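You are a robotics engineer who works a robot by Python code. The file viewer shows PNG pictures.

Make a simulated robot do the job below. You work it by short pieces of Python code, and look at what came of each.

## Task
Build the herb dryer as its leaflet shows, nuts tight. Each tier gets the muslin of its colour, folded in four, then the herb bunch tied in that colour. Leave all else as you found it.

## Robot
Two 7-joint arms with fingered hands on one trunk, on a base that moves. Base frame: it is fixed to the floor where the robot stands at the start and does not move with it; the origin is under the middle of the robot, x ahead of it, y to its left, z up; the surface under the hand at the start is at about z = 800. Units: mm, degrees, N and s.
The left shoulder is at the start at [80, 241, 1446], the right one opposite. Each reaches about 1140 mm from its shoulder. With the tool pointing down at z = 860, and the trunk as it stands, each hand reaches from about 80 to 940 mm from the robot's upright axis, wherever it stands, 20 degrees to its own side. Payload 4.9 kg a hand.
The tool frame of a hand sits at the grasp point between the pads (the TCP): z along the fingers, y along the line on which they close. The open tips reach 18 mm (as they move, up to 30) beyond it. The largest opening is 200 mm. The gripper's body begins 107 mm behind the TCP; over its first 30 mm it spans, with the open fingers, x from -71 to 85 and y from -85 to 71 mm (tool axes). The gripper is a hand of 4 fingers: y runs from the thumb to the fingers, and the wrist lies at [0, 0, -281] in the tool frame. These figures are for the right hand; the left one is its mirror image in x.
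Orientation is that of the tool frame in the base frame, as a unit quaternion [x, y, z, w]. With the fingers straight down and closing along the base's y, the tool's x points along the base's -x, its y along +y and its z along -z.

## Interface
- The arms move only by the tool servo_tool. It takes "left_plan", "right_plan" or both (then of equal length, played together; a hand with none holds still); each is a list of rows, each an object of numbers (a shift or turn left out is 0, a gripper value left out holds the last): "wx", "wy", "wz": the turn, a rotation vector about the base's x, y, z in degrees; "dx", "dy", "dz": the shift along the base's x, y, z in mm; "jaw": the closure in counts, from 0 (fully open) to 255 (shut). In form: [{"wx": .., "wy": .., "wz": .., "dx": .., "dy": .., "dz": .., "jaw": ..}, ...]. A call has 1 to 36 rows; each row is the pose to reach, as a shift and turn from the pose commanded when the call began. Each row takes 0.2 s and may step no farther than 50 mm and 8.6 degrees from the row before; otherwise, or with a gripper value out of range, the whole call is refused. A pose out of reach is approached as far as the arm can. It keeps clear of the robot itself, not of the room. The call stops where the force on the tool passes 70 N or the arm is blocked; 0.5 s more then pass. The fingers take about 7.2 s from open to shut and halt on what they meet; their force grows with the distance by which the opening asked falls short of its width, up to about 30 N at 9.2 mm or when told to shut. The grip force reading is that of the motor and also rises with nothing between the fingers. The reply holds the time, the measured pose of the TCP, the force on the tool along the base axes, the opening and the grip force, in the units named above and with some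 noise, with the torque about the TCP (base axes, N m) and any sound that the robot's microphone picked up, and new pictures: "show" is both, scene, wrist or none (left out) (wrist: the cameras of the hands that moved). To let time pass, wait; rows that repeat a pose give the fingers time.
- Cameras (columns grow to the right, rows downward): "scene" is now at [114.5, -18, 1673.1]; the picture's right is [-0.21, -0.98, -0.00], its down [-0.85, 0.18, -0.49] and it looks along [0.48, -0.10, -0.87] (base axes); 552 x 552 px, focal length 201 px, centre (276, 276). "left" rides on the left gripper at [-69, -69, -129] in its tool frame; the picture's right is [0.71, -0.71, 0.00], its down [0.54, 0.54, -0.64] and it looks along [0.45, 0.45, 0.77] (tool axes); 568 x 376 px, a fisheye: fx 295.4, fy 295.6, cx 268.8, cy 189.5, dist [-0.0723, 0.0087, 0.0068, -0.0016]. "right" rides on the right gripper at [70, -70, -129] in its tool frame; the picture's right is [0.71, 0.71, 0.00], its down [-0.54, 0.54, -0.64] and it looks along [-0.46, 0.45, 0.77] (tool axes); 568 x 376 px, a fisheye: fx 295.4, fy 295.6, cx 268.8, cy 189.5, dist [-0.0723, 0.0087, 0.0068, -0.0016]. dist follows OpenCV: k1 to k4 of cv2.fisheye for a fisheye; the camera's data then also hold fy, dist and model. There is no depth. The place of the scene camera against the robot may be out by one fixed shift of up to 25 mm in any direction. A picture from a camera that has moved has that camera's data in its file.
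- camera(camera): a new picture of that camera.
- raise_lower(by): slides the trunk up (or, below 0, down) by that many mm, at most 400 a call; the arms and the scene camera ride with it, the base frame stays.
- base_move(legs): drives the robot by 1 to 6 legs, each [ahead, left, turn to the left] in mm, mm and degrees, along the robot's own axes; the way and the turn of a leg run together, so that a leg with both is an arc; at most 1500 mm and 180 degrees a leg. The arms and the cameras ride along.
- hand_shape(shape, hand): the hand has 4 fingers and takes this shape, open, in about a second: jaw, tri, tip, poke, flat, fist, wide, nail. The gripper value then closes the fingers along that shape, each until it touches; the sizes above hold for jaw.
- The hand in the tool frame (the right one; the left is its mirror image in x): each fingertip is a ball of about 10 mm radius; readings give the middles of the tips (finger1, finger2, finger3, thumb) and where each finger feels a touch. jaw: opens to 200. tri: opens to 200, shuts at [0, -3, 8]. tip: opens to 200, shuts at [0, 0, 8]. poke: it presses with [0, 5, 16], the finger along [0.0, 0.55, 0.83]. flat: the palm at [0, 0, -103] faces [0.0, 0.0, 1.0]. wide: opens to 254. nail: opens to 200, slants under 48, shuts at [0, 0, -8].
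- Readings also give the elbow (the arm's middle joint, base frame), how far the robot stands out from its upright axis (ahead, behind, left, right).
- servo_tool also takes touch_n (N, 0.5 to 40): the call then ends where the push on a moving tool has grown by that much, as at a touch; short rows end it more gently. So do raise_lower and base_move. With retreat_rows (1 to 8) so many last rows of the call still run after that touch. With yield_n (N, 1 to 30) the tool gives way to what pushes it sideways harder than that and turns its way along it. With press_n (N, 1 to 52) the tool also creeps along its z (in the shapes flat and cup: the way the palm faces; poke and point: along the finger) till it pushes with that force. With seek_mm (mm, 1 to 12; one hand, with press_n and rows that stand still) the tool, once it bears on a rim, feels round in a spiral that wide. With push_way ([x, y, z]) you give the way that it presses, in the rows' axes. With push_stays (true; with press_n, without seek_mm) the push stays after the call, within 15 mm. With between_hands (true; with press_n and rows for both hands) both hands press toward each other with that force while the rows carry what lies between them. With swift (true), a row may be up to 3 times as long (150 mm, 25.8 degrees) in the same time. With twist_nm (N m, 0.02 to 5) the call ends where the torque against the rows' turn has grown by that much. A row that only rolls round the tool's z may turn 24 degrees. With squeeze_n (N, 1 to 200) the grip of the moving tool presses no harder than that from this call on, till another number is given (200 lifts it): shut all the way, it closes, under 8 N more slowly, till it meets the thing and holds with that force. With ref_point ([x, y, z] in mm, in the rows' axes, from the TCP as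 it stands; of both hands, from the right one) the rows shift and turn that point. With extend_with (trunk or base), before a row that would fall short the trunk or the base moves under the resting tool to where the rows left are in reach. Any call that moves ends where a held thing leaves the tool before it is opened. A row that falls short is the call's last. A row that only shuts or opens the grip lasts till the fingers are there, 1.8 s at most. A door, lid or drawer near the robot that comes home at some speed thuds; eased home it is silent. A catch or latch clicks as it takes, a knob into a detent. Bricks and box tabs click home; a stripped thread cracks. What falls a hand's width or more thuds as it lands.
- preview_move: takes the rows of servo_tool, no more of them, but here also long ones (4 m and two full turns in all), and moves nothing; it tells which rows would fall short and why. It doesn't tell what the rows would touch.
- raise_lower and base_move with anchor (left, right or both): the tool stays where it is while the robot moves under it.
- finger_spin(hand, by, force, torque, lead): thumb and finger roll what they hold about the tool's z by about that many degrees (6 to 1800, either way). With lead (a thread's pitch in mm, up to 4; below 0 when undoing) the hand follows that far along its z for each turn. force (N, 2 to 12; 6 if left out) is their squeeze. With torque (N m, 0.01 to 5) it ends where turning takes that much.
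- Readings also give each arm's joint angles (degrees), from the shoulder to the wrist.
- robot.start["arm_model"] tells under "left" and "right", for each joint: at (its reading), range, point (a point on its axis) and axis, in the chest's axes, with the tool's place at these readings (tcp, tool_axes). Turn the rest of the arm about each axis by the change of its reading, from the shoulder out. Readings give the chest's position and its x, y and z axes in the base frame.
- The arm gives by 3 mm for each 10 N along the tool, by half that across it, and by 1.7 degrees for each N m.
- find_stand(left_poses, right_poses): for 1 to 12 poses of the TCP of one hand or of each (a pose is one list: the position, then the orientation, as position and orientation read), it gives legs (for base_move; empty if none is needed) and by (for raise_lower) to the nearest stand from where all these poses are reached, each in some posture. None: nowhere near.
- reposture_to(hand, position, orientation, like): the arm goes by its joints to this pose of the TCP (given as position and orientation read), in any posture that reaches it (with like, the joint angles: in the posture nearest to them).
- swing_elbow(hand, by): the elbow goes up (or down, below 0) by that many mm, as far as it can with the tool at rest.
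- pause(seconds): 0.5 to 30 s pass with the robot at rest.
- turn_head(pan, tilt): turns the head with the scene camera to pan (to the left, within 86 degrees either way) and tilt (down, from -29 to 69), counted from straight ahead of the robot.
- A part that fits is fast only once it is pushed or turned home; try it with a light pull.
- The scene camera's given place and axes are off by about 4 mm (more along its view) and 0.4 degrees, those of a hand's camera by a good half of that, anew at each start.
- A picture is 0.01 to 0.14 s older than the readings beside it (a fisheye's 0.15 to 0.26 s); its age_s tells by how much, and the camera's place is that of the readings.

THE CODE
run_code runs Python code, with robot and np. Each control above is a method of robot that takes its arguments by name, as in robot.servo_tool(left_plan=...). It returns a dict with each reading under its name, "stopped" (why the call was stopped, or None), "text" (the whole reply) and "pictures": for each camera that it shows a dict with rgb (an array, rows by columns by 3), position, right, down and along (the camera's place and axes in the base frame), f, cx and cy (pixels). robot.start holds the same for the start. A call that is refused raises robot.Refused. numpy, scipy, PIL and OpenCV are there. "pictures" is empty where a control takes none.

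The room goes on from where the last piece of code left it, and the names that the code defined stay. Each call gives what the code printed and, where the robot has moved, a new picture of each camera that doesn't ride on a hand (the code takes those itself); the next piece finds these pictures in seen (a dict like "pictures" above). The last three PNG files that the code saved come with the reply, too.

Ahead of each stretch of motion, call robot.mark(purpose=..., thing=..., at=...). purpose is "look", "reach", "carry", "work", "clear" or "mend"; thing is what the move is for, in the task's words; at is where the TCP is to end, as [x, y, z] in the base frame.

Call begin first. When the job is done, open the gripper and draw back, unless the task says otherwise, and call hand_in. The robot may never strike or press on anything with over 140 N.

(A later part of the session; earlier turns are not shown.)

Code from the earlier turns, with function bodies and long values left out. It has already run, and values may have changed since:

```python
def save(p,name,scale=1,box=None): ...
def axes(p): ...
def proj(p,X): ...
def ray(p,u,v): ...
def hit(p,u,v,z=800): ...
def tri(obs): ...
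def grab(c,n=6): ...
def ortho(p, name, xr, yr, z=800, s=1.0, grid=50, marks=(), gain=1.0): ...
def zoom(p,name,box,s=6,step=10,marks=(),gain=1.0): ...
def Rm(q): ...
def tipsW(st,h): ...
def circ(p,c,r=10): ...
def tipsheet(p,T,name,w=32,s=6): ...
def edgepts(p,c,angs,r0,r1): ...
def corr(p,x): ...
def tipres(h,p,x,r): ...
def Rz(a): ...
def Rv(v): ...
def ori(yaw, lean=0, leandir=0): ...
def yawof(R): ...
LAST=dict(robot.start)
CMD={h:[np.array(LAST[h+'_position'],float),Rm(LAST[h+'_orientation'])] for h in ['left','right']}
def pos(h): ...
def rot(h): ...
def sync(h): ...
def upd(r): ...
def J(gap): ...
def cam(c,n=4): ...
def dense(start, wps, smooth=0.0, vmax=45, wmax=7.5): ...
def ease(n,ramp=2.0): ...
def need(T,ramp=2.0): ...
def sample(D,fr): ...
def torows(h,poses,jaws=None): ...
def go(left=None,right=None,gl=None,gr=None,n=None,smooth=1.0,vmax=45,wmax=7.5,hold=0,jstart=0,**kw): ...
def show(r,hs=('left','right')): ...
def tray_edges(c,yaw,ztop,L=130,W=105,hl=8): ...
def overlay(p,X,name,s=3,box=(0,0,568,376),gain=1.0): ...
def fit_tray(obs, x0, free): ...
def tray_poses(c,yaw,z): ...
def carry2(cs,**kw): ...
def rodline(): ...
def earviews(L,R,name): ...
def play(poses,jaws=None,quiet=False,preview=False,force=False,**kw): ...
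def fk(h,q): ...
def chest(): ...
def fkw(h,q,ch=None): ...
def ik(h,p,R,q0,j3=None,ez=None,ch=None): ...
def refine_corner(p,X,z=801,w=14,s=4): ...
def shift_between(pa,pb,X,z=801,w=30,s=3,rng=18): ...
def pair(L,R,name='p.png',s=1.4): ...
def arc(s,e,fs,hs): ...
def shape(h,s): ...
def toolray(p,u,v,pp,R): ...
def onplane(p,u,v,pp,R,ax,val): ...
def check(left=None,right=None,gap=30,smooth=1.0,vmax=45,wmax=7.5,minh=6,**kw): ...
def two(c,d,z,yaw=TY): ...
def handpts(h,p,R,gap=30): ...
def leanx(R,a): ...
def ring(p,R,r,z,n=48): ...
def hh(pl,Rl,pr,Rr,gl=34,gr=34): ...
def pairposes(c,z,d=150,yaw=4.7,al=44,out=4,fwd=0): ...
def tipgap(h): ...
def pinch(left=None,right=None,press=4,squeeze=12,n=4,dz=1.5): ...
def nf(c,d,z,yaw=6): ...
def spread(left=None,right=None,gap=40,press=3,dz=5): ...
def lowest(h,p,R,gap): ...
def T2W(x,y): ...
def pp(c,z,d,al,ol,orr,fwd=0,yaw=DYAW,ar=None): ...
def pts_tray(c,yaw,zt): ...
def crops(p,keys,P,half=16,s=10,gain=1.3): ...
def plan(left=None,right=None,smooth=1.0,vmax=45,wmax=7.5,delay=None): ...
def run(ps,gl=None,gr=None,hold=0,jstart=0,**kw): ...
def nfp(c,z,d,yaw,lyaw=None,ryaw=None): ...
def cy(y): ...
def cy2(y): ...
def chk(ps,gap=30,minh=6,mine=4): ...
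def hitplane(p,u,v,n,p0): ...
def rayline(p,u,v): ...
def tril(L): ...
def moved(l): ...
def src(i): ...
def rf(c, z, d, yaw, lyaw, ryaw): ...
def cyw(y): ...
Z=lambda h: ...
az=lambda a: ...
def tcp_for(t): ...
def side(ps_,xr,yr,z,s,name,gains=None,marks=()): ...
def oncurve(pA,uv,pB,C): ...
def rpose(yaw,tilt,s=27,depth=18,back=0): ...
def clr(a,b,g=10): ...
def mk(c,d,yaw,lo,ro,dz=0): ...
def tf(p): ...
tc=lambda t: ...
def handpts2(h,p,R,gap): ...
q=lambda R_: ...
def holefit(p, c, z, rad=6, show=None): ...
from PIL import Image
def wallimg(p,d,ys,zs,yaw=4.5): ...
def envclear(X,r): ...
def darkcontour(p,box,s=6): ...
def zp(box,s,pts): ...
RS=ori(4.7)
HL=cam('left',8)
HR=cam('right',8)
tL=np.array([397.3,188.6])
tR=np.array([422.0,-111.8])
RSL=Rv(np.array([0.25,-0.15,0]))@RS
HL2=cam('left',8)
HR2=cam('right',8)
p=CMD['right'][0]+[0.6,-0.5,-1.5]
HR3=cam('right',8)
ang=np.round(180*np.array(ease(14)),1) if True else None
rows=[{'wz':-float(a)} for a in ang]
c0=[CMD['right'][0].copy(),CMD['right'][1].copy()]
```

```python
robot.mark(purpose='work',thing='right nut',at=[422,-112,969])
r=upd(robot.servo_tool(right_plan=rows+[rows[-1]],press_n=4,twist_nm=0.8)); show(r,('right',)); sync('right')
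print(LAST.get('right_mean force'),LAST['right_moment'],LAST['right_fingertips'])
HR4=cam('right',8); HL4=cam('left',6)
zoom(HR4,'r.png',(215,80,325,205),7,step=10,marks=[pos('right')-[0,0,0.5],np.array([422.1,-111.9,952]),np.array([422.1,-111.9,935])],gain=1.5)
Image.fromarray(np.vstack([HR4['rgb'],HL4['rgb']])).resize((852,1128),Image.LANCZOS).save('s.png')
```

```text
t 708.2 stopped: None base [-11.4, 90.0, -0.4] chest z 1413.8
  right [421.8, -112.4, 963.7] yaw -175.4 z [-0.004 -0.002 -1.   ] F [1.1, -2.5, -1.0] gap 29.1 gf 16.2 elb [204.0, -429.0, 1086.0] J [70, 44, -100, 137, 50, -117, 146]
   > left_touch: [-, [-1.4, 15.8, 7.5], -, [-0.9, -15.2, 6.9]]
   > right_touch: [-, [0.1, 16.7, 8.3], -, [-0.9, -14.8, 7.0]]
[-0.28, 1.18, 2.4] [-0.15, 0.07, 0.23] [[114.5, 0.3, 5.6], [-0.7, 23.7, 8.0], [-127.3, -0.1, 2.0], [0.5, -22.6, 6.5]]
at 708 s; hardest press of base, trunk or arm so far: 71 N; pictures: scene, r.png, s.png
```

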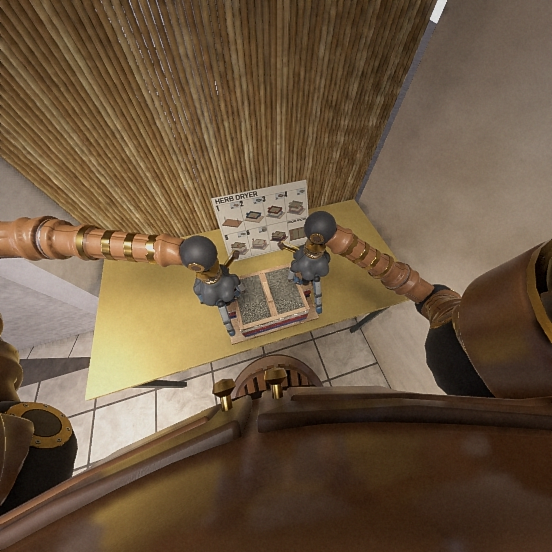

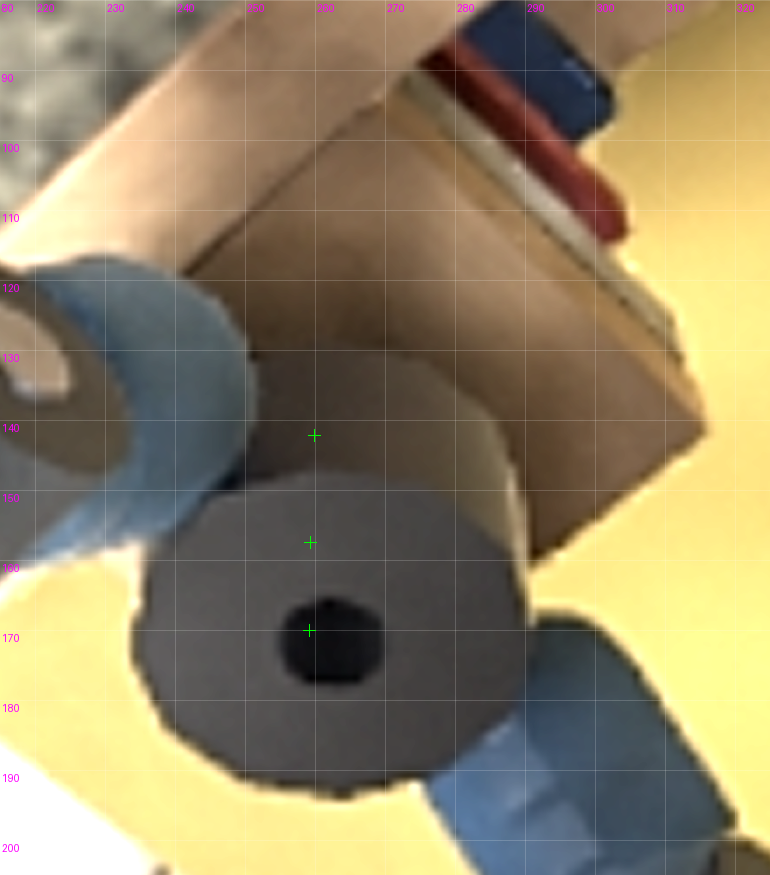

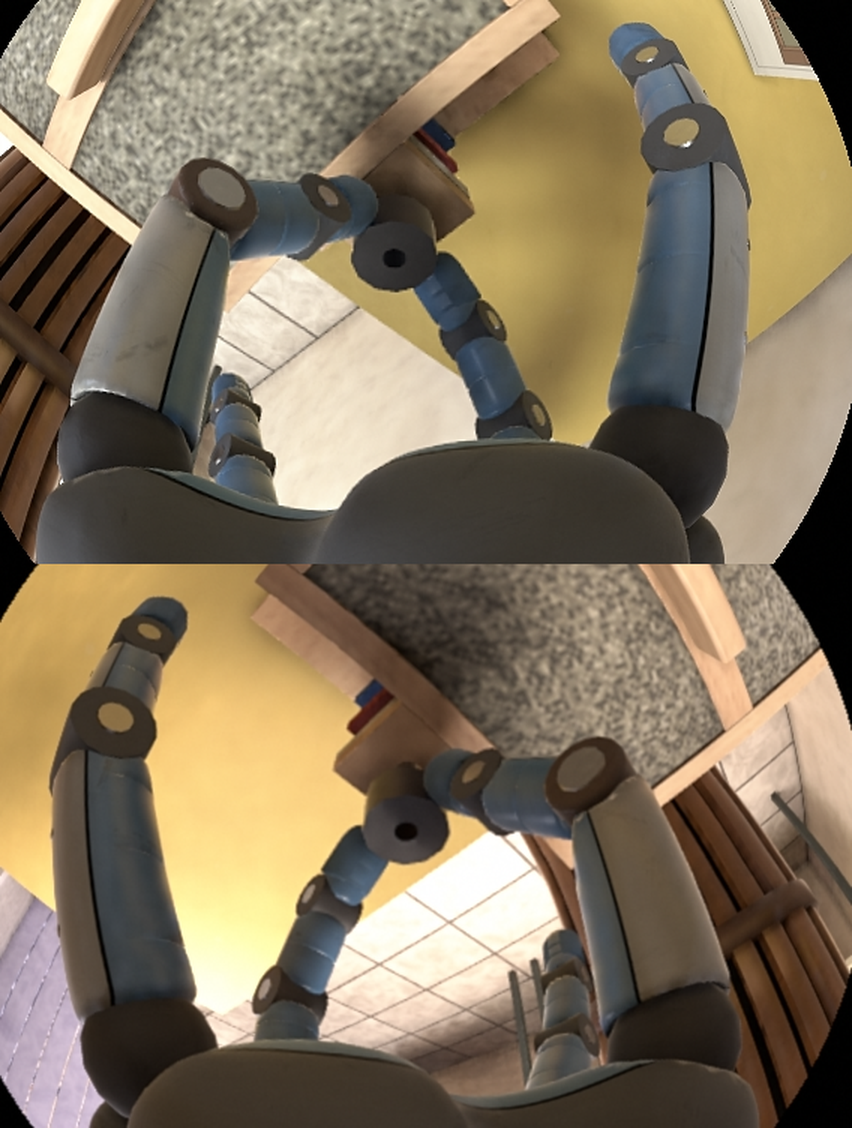

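```python
robot.mark(purpose='work',thing='left nut',at=[398,188,965])
p=CMD['left'][0]+[1.4,-1.2,-1.5]
r=go(left=[(p,CMD['left'][1])],n=1,hold=7,press_n=4)
print(LAST.get('left_mean force'),LAST['left_moment'],LAST['left_fingertips'])
print([l for l in LAST['text'].split('\n') if 'allow' in l])
print(pos('right'),LAST['right_ft_force'])
HL5=cam('left',8)
zoom(HL5,'l.png',(215,80,325,205),7,step=10,marks=[pos('left')-[0,0,1.3],np.array([396.9,189.3,952]),np.array([396.9,189.3,935])],gain=1.5)
```

```text
t 710.1 stopped: None base [-11.4, 90.0, -0.4] chest z 1413.8
  left [398.4, 187.8, 971.2] yaw 4.5 z [ 0.006  0.002 -1.   ] F [-1.0, 0.5, 3.4] gap 29.4 gf 15.9 elb [430.0, 588.0, 1356.0] J [41, 85, -115, 138, -113, 78, 16]
   > left_touch: [-, [-0.6, 17.7, 8.1], -, [0.0, -15.0, 6.8]]
   > right_touch: [-, [0.9, 17.0, 7.7], -, [-1.0, -14.6, 6.9]]
[-1.09, 1.22, 1.33] [0.04, -0.11, 0.13] [[-116.2, -0.1, 6.7], [0.0, 22.5, 8.3], [115.9, 0.0, 5.9], [0.2, -21.6, 6.5]]
["left joints allow a turn about the tool's z of: [210.0, -170.0]"]
[ 421.8 -112.3  963.6] [1.3, -2.4, -1.2]
at 710 s; hardest press of base, trunk or arm so far: 71 N; pictures: scene, l.png
```

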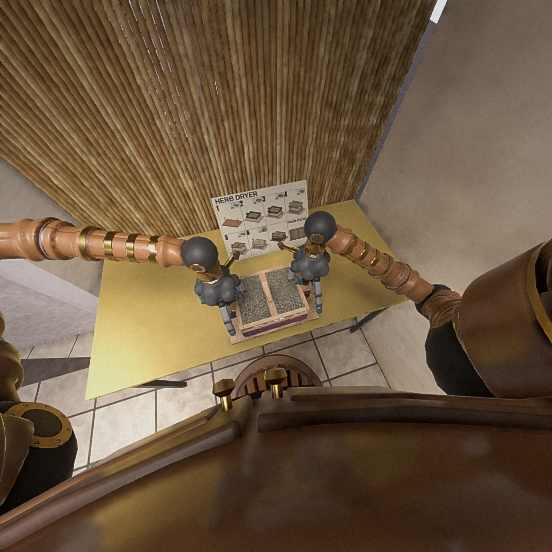

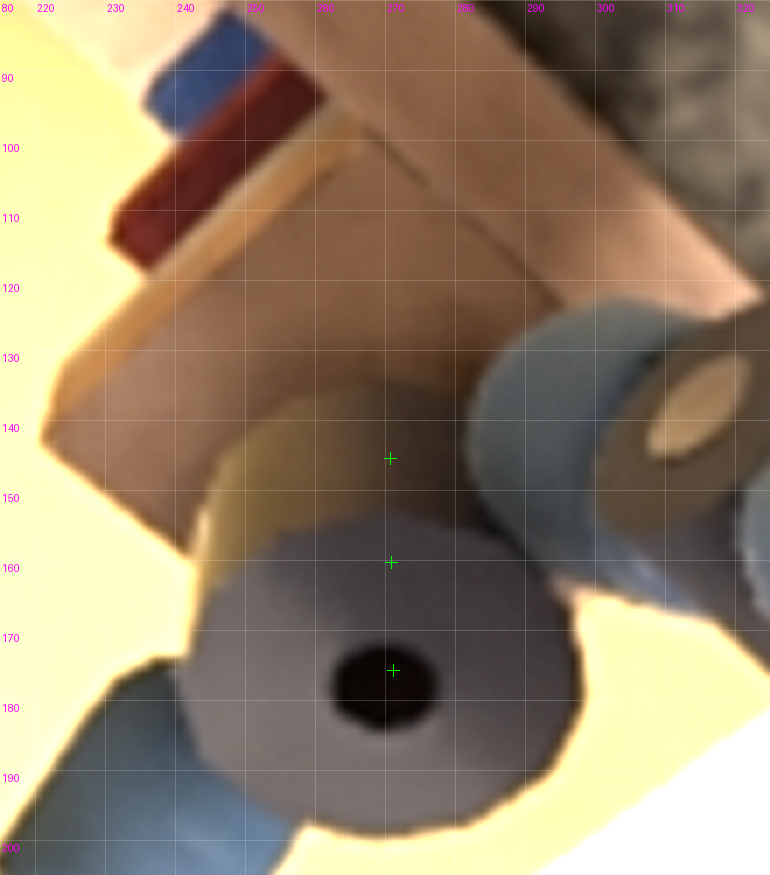

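```python
c0=[CMD['left'][0].copy(),CMD['left'][1].copy()]
print(robot.preview_move(left_plan=rows)['text'][:120])
b=chk({'left':[(c0[0]-[0,0,8],Rz(-a)@c0[1]) for a in ang]},14,mine=-50)
assert b['hands'][0]>30 and b['Lhandle'][0]>4
robot.mark(purpose='work',thing='left nut',at=[398,188,964])
r=upd(robot.servo_tool(left_plan=rows+[rows[-1]],press_n=4,twist_nm=0.8)); show(r,('left',)); sync('left')
print(LAST['left_moment'],LAST['left_fingertips'])
HL6=cam('left',8)
zoom(HL6,'l.png',(215,80,325,205),7,step=10,marks=[pos('left')-[0,0,1.3],np.array([396.9,189.3,952]),np.array([396.9,189.3,935])],gain=1.5)
Image.fromarray(HL6['rgb']).resize((1136,752),Image.LANCZOS).save('s.png')
```

```text
every row is in reach
left fingertips at the last pose, as now bent (base frame): [[282.0, 178.0, 964.0], [400.0, 165.0,
14 rows, clearance {'hands': (96, 2.7), 'Lrodl': (2, 10.7), 'Ltier': (10, 14.0), 'Lhandle': (16, 7.0)}
t 713.4 stopped: None base [-11.4, 90.0, -0.4] chest z 1413.8
  left [397.9, 188.3, 958.5] yaw -175.5 z [-0.006  0.002 -1.   ] F [-1.3, 3.3, 1.5] gap 29.5 gf 16.0 elb [478.0, 471.0, 1534.0] J [24, 109, -134, 137, -110, 47, -152]
   > left_touch: [-, [-2.8, 16.0, 7.4], -, [1.1, -15.7, 7.3]]
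   > right_touch: [-, [-0.3, 17.7, 7.9], -, [-1.1, -14.6, 6.9]]
[-0.07, 0.05, 0.07] [[-116.2, -0.1, 6.7], [-1.2, 22.2, 6.6], [115.9, 0.0, 5.9], [0.1, -23.4, 6.9]]
at 713 s; hardest press of base, trunk or arm so far: 71 N; pictures: scene, l.png, s.png
```

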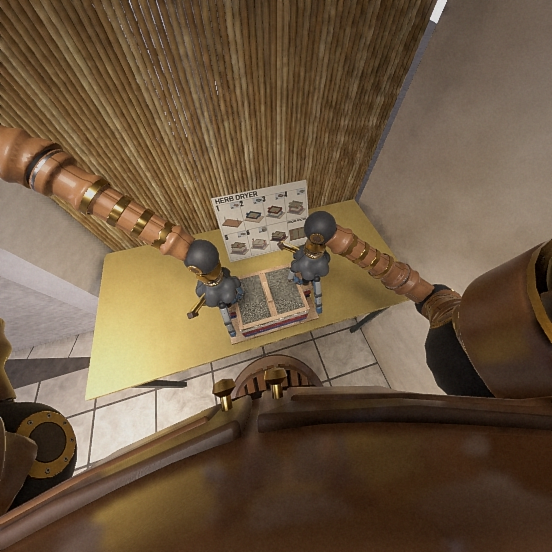

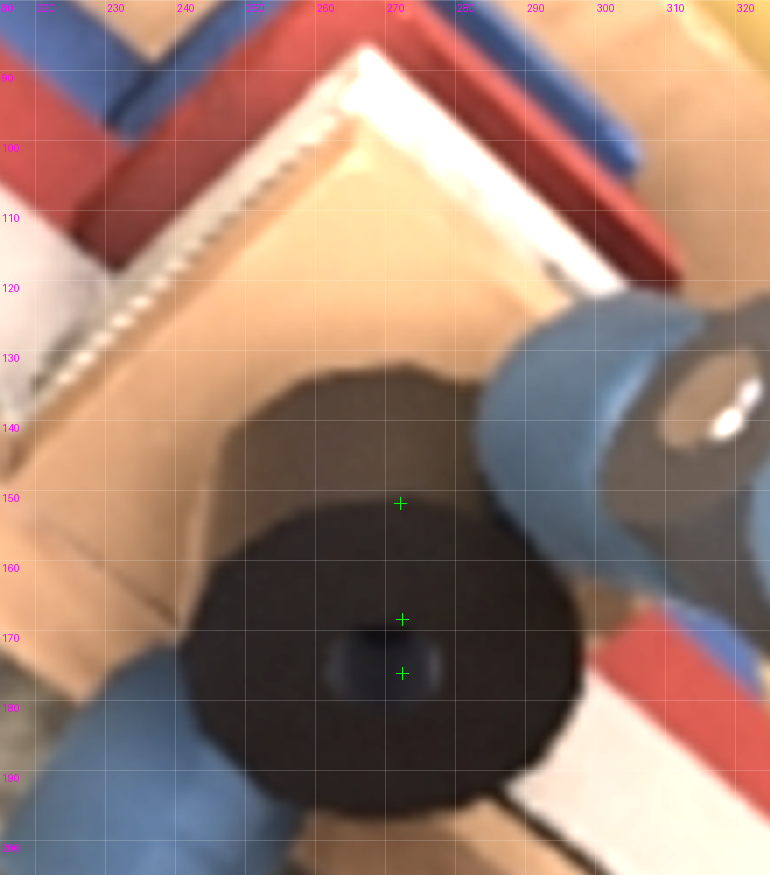

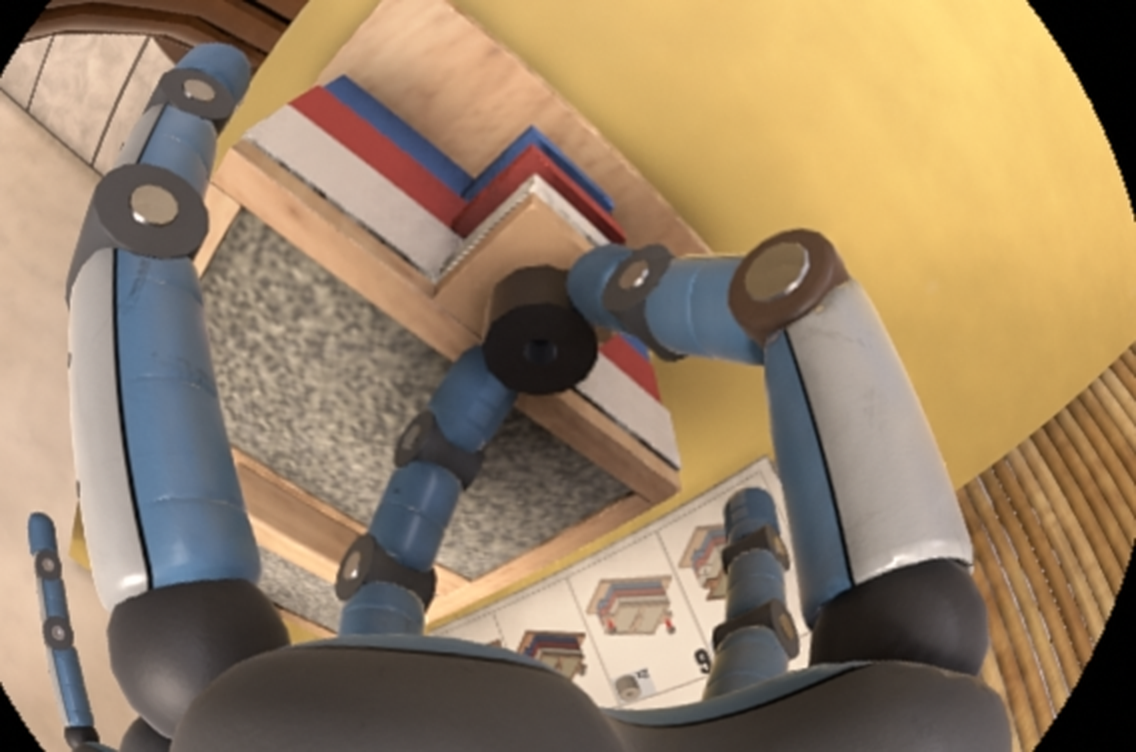

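```python
robot.mark(purpose='work',thing='right nut',at=[422,-112,957])
r=upd(robot.servo_tool(right_plan=[{'dz':0}]*7,press_n=6)); show(r,('right','left')); sync('right')
print(LAST['right_moment'],LAST['right_fingertips'],LAST['right_mean force'])
HR5=cam('right',8); HL6=cam('left',8)
zoom(HR5,'r.png',(215,80,325,205),7,step=10,marks=[pos('right')-[0,0,0.5],np.array([422.1,-111.9,952]),np.array([422.1,-111.9,935])],gain=1.5)
zoom(HL6,'l.png',(110,30,350,260),4.5,step=0,gain=1.1)
```

```text
t 715.1 stopped: None base [-11.4, 90.0, -0.4] chest z 1413.9
  right [422.2, -113.0, 957.8] yaw -175.0 z [-0.002 -0.002 -1.   ] F [0.0, -2.7, 6.0] gap 29.3 gf 15.5 elb [201.0, -429.0, 1086.0] J [71, 44, -101, 136, 49, -116, 145]
  left [397.8, 188.4, 958.6] yaw -175.2 z [-0.006  0.002 -1.   ] F [-1.1, 3.4, 0.8] gap 29.4 gf 16.2 elb [478.0, 471.0, 1533.0] J [24, 109, -134, 137, -110, 47, -151]
   > left_touch: [-, [-3.3, 14.7, 7.7], -, [1.2, -16.4, 6.8]]
   > right_touch: [-, [0.4, 17.0, 7.7], -, [-3.0, -14.8, 7.2]]
[-0.15, 0.07, 0.02] [[114.5, 0.3, 5.6], [-0.7, 23.7, 8.0], [-127.3, -0.1, 2.0], [0.5, -22.6, 6.5]] [1.02, -2.42, 2.65]
at 715 s; hardest press of base, trunk or arm so far: 71 N; pictures: scene, r.png, l.png
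```

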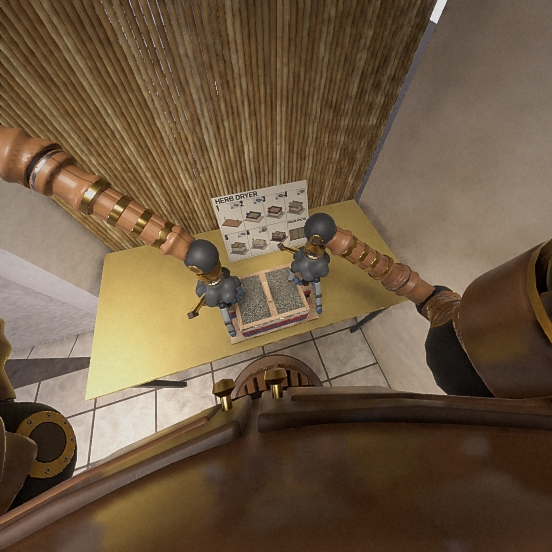

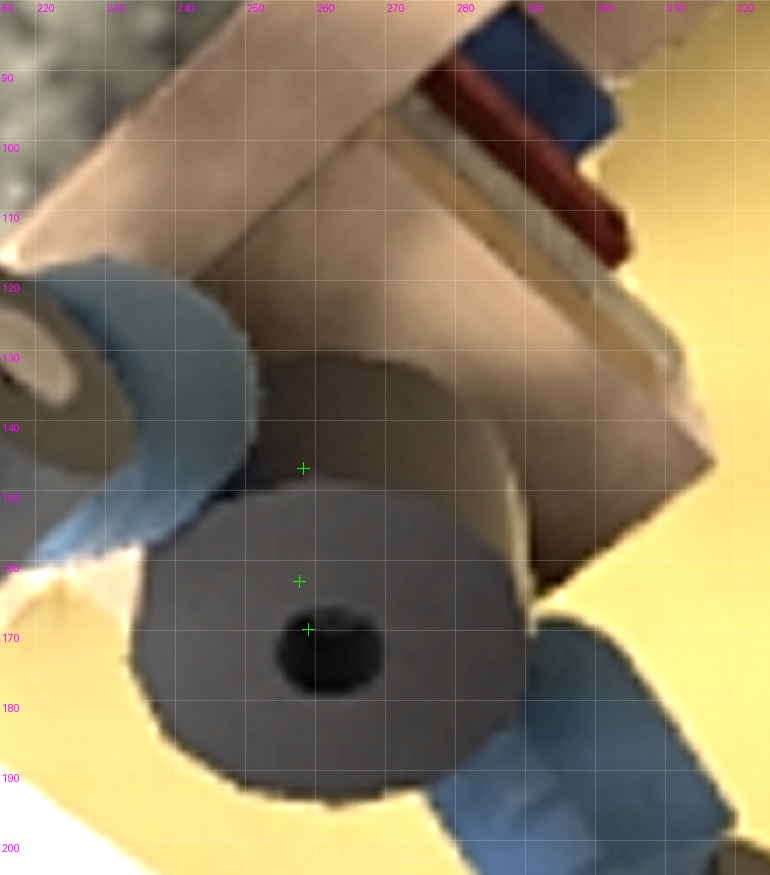

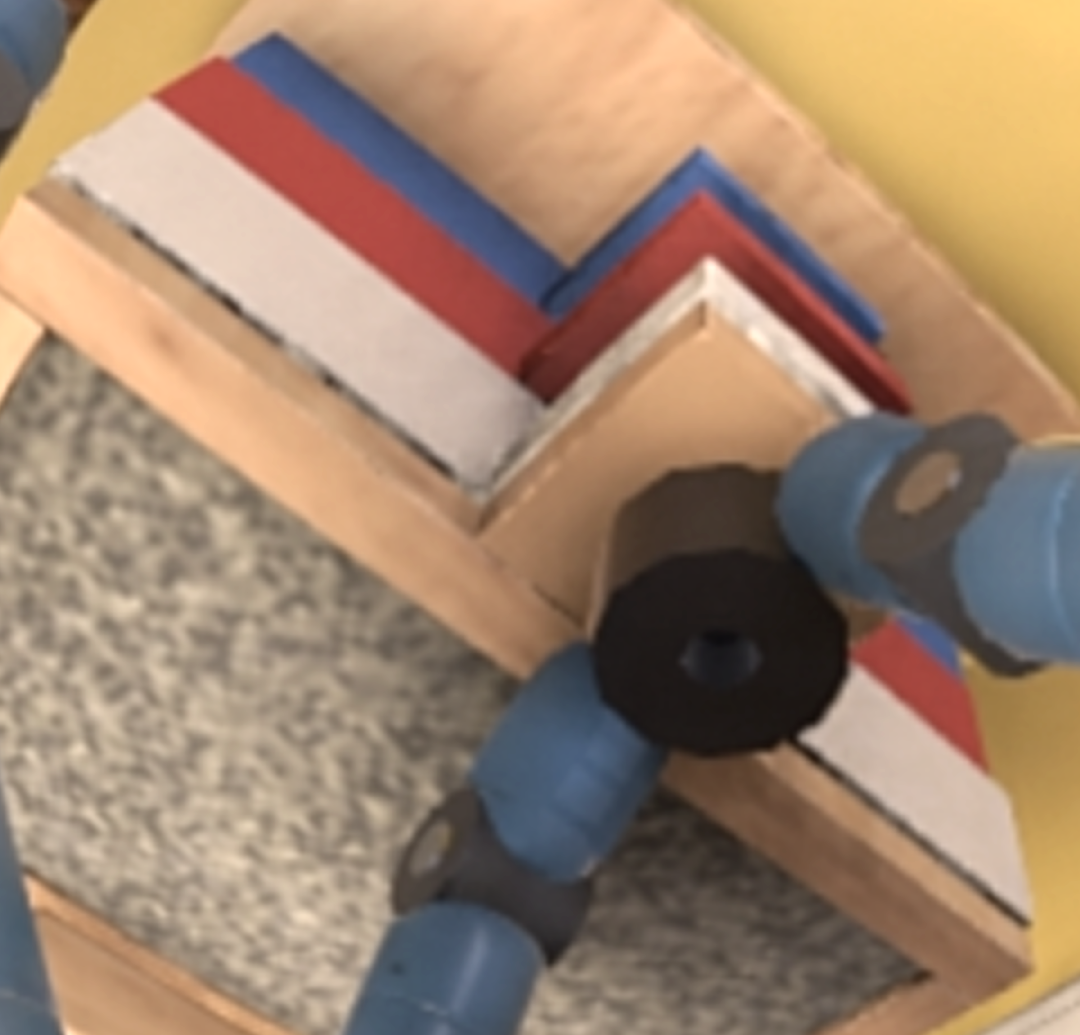

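```python
robot.mark(purpose='work',thing='right nut',at=[422,-113,955])
r=upd(robot.finger_spin(hand='right',by=720,force=8,torque=0.15,lead=1.25)); show(r,('right','left')); sync('right'); sync('left')
print([k for k in r.keys()])
print(LAST['right_moment'],LAST['right_fingertips'])
HR6=cam('right',8)
zoom(HR6,'r.png',(215,80,325,205),7,step=10,marks=[pos('right')-[0,0,0.5],np.array([422.1,-111.9,952]),np.array([422.1,-111.9,935])],gain=1.5)
```

```text
t 775.8 stopped: None base [-11.5, 90.0, -0.4] chest z 1412.3
  right [419.5, -110.1, 954.5] yaw -175.8 z [-0.     0.004 -1.   ] F [0.7, -0.3, -2.5] gap 62.5 gf 0.0 elb [199.0, -430.0, 1084.0] J [71, 44, -102, 137, 49, -115, 146]
  left [397.8, 188.7, 958.7] yaw -175.1 z [-0.006 -0.    -1.   ] F [-3.4, 4.9, -0.2] gap 28.6 gf 16.0 elb [477.0, 472.0, 1534.0] J [24, 109, -133, 137, -110, 47, -151]
   > left_touch: [-, [-2.4, 15.8, 8.1], -, [0.6, -16.4, 6.5]]
   > fingers rolled: 720.0
   > strokes: 7
['stopped', 'text', 'time_s', 'left_position', 'left_orientation', 'left_ft_force', 'left_mean force', 'left_moment', 'left_finger_gap', 'left_finger_force', 'left_shape', 'left_fingertips', 'left_touch', 'left_joint angles', 'left_elbow', 'right_position', 'right_orientation', 'right_ft_force', 'right_mean force', 'right_moment', 'right_finger_gap', 'right_finger_force', 'right_shape', 'right_fingertips', 'right_joint angles', 'right_elbow', 'trunk travel left (down, up)', 'robot x, y, heading', 'stands out', 'chest position', 'chest axes', 'head pan, tilt', 'hardest press of base, trunk or arm so far', 'stops so far', 'fingers rolled', 'strokes', 'pictures']
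[0.1, 0.08, 0.19] [[145.7, 0.2, -12.6], [-0.1, 41.4, 7.7], [-145.3, 0.4, -13.8], [0.4, -40.9, 7.7]]
at 776 s; hardest press of base, trunk or arm so far: 71 N; pictures: scene, r.png
```

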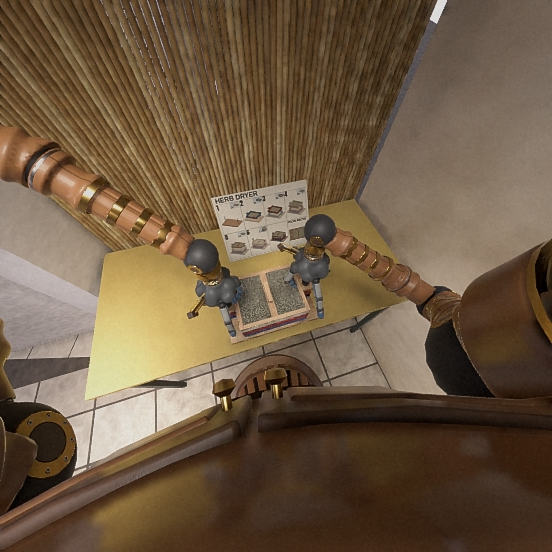

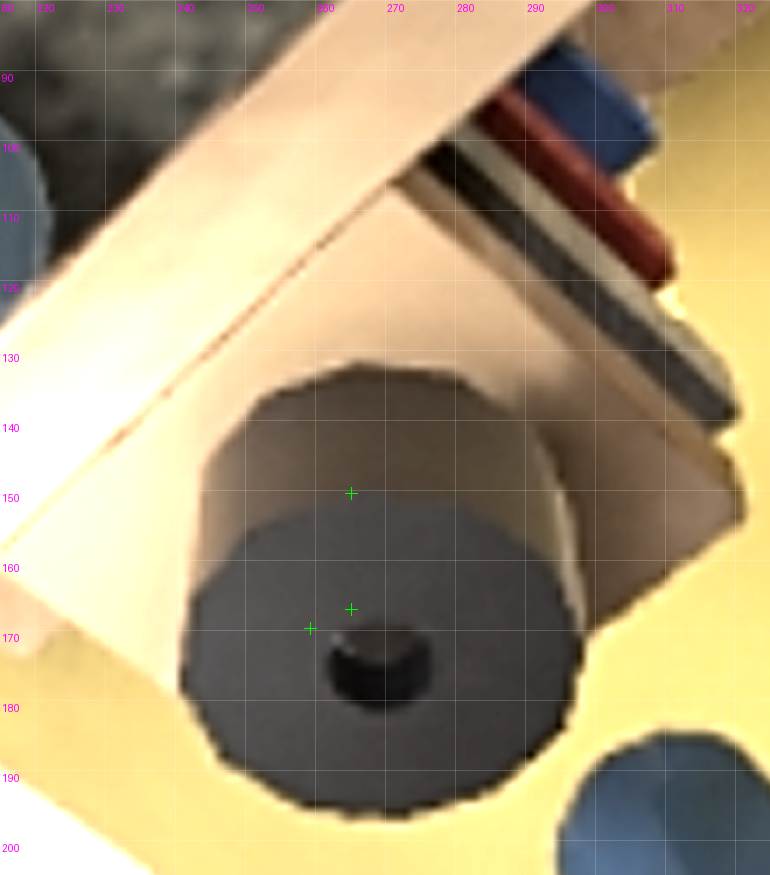

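```python
print(r['text'])
HR7=cam('right',8); HL7=cam('left',8); sc=cam('scene',8)
Image.fromarray(np.vstack([HR5['rgb'],HR7['rgb']])).resize((994,1316),Image.LANCZOS).save('r.png')
Image.fromarray(np.vstack([HL6['rgb'],HL7['rgb']])).resize((994,1316),Image.LANCZOS).save('l.png')
zoom(sc,'s.png',(195,245,335,355),8,step=0)
```

```text
time_s: 775.8
left_position: [397.8, 188.7, 958.7]
left_orientation: [0.999, 0.043, -0.003, 0.0]
left_ft_force: [-3.4, 4.9, -0.2]
left_mean force: [-3.32, 4.81, -0.09]
left_moment: [-0.29, -0.11, -0.05]
left_finger_gap: 28.6
left_finger_force: 16.0
left_shape: tip
left_fingertips: [[-116.2, -0.1, 6.7], [-0.2, 22.2, 8.3], [115.9, 0.0, 5.9], [0.4, -22.0, 7.3]]
left_touch: [-, [-2.4, 15.8, 8.1], -, [0.6, -16.4, 6.5]]
left_joint angles: [24.1, 109.3, -133.4, 137.1, -109.9, 46.8, -151.4]
left_elbow: [477.0, 472.0, 1534.0]
right_position: [419.5, -110.1, 954.5]
right_orientation: [0.999, 0.037, 0.0, -0.002]
right_ft_force: [0.7, -0.3, -2.5]
right_mean force: [1.33, 0.05, -2.1]
right_moment: [0.1, 0.08, 0.19]
right_finger_gap: 62.5
right_finger_force: 0.0
right_shape: tip
right_fingertips: [[145.7, 0.2, -12.6], [-0.1, 41.4, 7.7], [-145.3, 0.4, -13.8], [0.4, -40.9, 7.7]]
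right_joint angles: [71.1, 43.8, -101.7, 136.9, 48.6, -115.2, 146.3]
right_elbow: [199.0, -430.0, 1084.0]
trunk travel left (down, up): [-431.0, 409.0]
robot x, y, heading: [-11.5, 90.0, -0.4]
stands out: [590.0, 300.0, 480.0, 600.0]
chest position: [-7.9, 86.4, 1412.3]
chest axes: [[0.9999, -0.0097, -0.0034], [0.0097, 1.0, 0.0003], [0.0034, -0.0003, 1.0]]
head pan, tilt: [-11.8, 60.3]
hardest press of base, trunk or arm so far: 71 N
stops so far: 1
fingers rolled: 720.0
strokes: 7
at 776 s; hardest press of base, trunk or arm so far: 71 N; pictures: r.png, l.png, s.png
```

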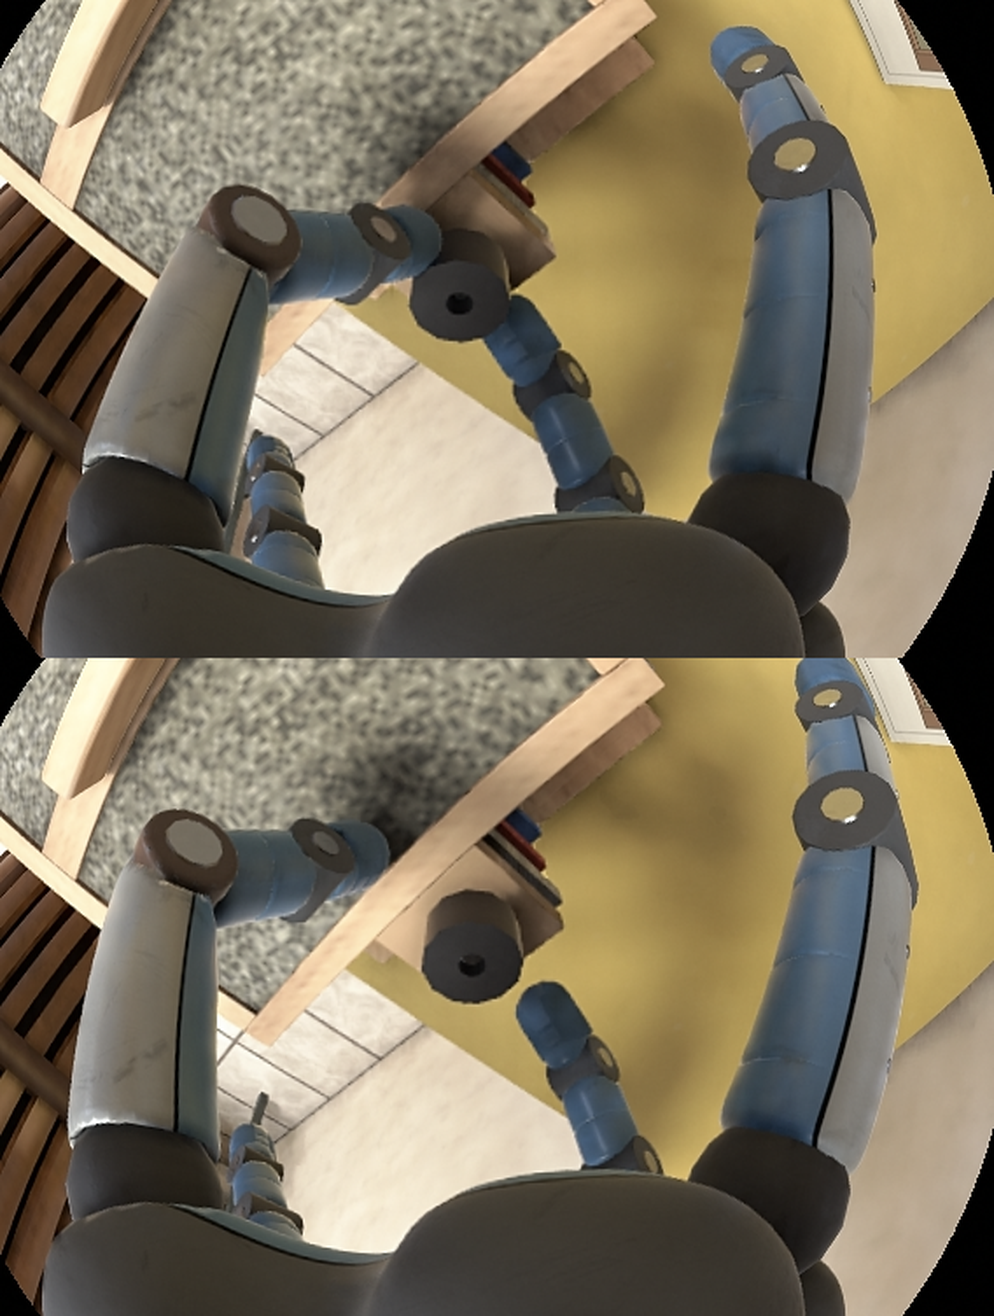

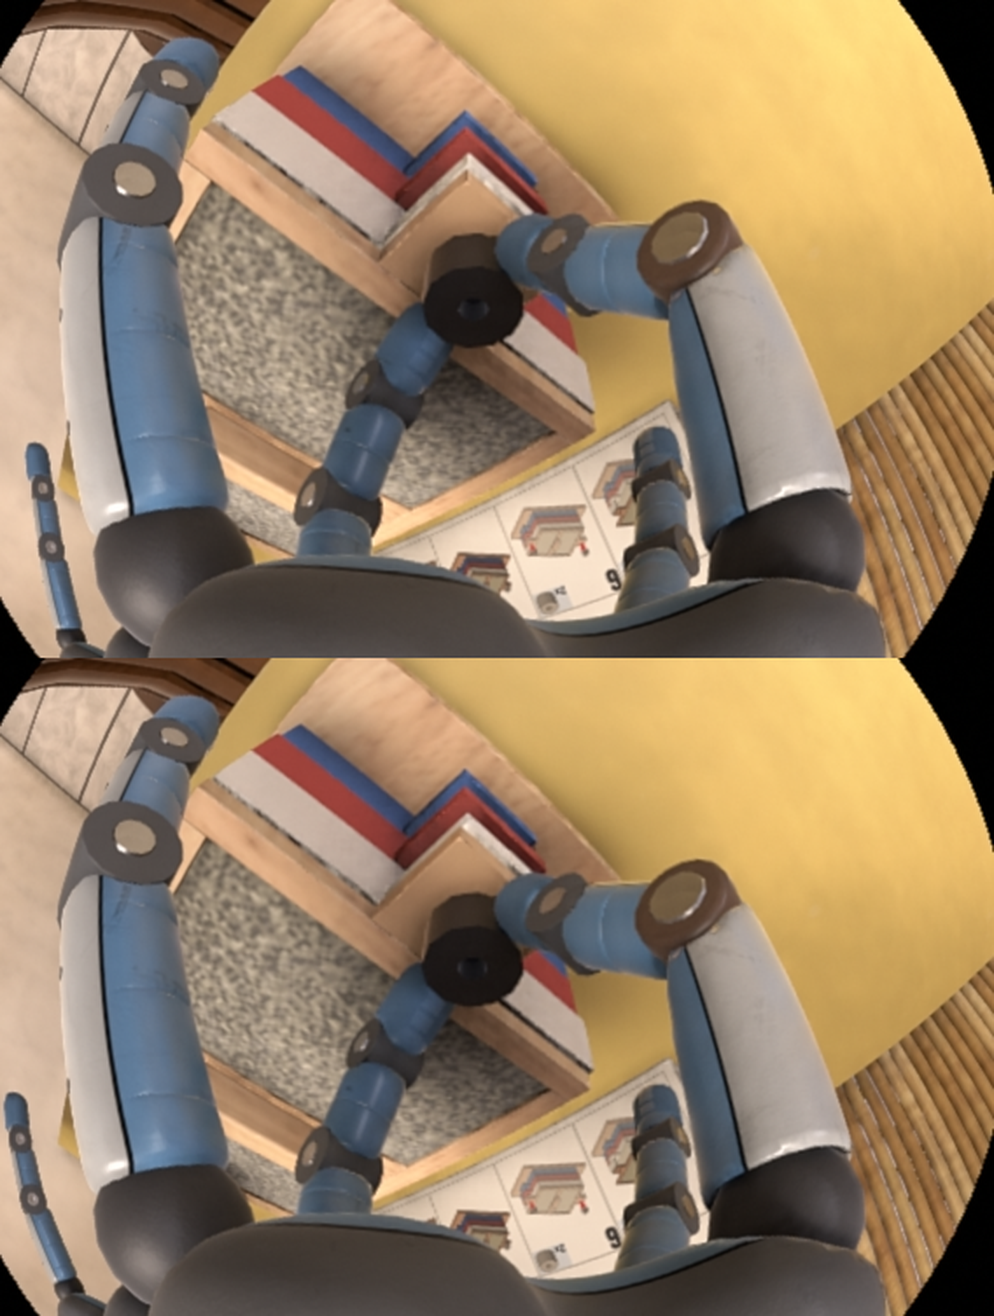

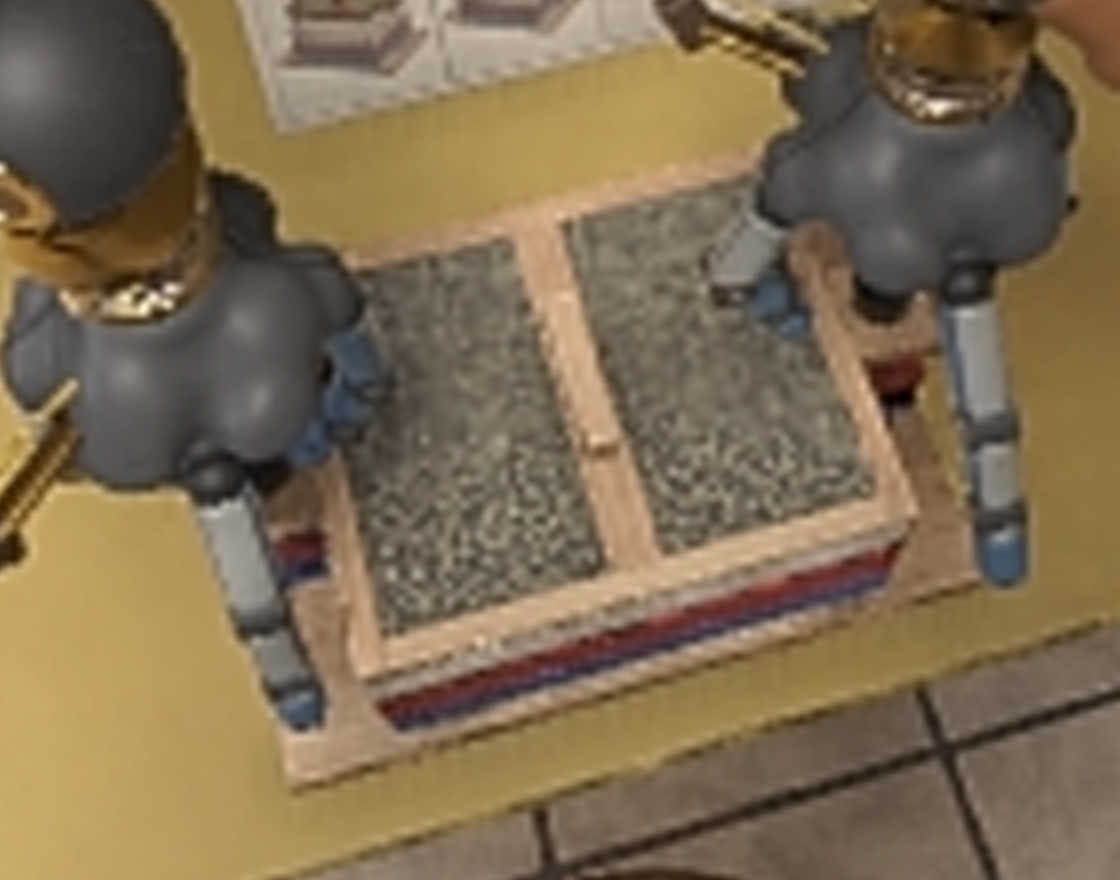

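```python
for p,h in((HR7,'right'),(HR,'right'),(HL7,'left'),(HL,'left')):
    print(h,np.round(p['position'],1))
print(rot('right').T@(HR7['position']-pos('right')), rot('left').T@(HL7['position']-pos('left')))
a=zoom(HR5,None,(225,120,305,200),10,step=0,gain=1.8); b=zoom(HR7,None,(230,120,310,200),10,step=0,gain=1.8)
I=Image.new('RGB',(1600,800)); I.paste(a,(0,0)); I.paste(b,(800,0)); I.save('r.png')
```

```text
right [ 483.7  -41.9 1083.4]
right [ 357.9 -183.6 1132.9]
left [ 322.6  249.7 1084.4]
left [ 470.4  127.7 1131.4]
[  69.11361939  -63.74129376 -128.63646338] [ -70.43760057  -67.29465565 -125.2983425 ]
at 776 s; hardest press of base, trunk or arm so far: 71 N; pictures: r.png
```

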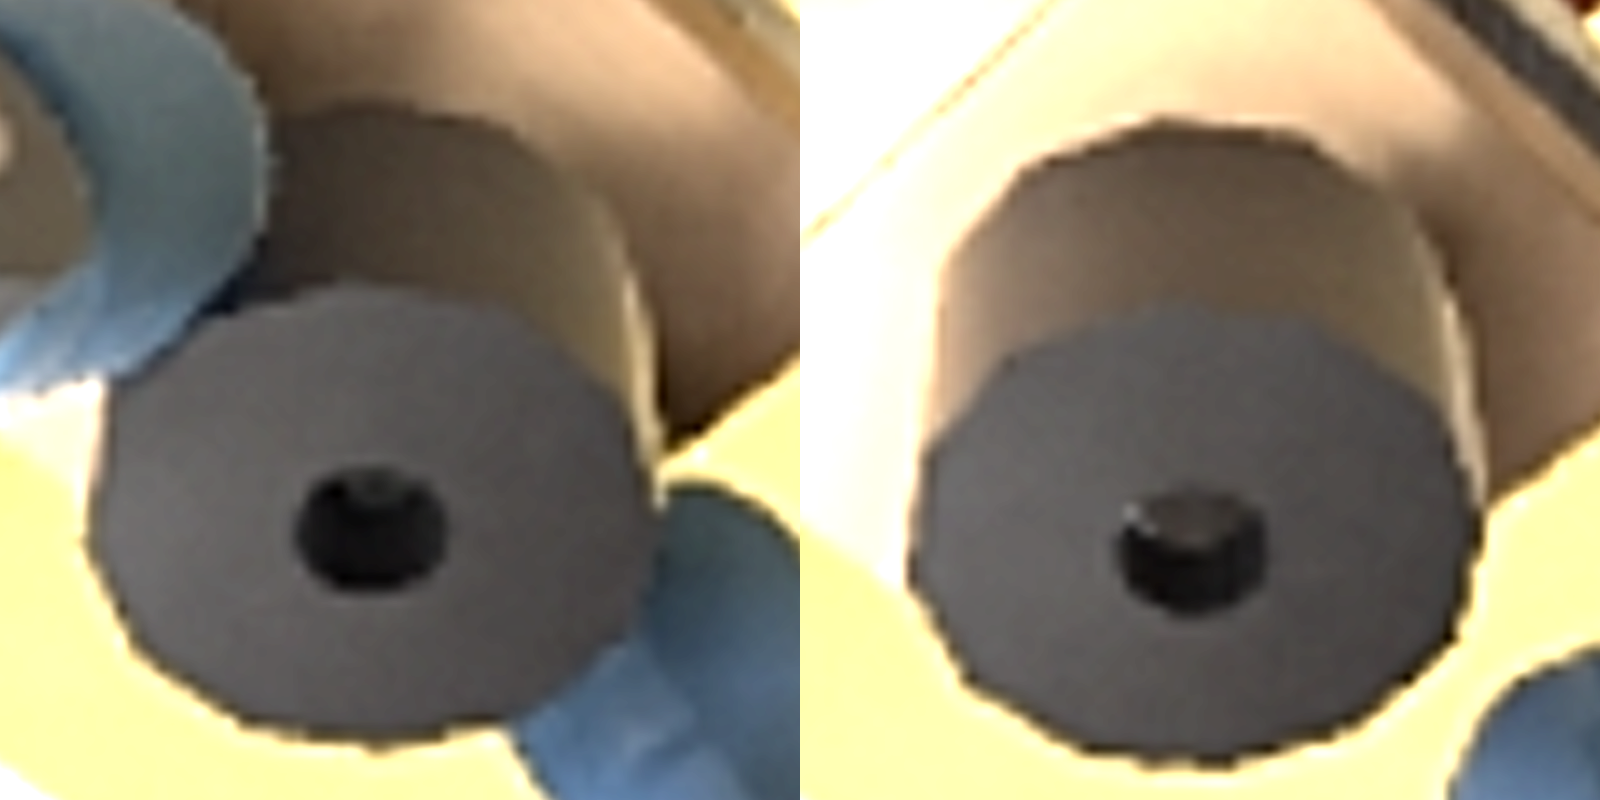

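```python
robot.mark(purpose='work',thing='right nut',at=[422.4,-112.7,957])
sync('right')
r=go(right=[(np.array([422.3,-112.7,957.3]),ori(-140))],gr=40,hold=0)
r=upd(robot.finger_spin(hand='right',by=720,force=10,torque=0.2,lead=1.0)); show(r,('right','left')); sync('right'); sync('left')
print(LAST['right_moment'],LAST['right_fingertips'])
HR8=cam('right',8)
zoom(HR8,'r.png',(215,80,325,205),8,step=10,gain=1.6)
```

```text
t 777.7 stopped: None base [-11.4, 90.0, -0.4] chest z 1412.9
  right [422.1, -113.3, 957.9] yaw -140.2 z [-0.001 -0.003 -1.   ] F [1.5, 0.5, -1.9] gap 37.8 gf 2.9 elb [276.0, -501.0, 1219.0] J [64, 66, -108, 137, 60, -96, 125]
   > left_touch: [-, [-2.8, 15.9, 7.8], -, [0.8, -16.3, 6.0]]
   > right_touch: [-, [-2.1, 14.8, 6.3], -, [2.8, -15.9, 6.0]]
t 873.8 stopped: the twist at the wrist rose to the torque asked for base [-11.4, 90.0, -0.4] chest z 1413.9
  right [422.7, -113.8, 955.4] yaw -25.3 z [-0.015  0.014 -1.   ] F [-0.1, 0.0, -1.5] gap 164.7 gf 0.1 elb [318.0, -511.0, 1312.0] J [59, 79, -114, 136, 66, -81, 16]
  left [398.2, 188.0, 958.7] yaw -175.1 z [-0.006 -0.    -1.   ] F [-1.6, 2.0, 1.2] gap 28.3 gf 16.3 elb [478.0, 471.0, 1533.0] J [24, 109, -134, 137, -110, 47, -151]
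   > left_touch: [-, [-1.4, 16.2, 7.5], -, [1.0, -16.1, 7.8]]
   > fingers rolled: 480.0
   > strokes: 9
   > stopped: the twist at the wrist rose to the torque asked for
[0.02, -0.07, 0.07] [[143.1, -0.1, -10.8], [-0.1, 92.1, 7.7], [-146.1, 0.6, -13.5], [-0.1, -92.4, 9.1]]
at 874 s; hardest press of base, trunk or arm so far: 71 N; pictures: scene, r.png
```

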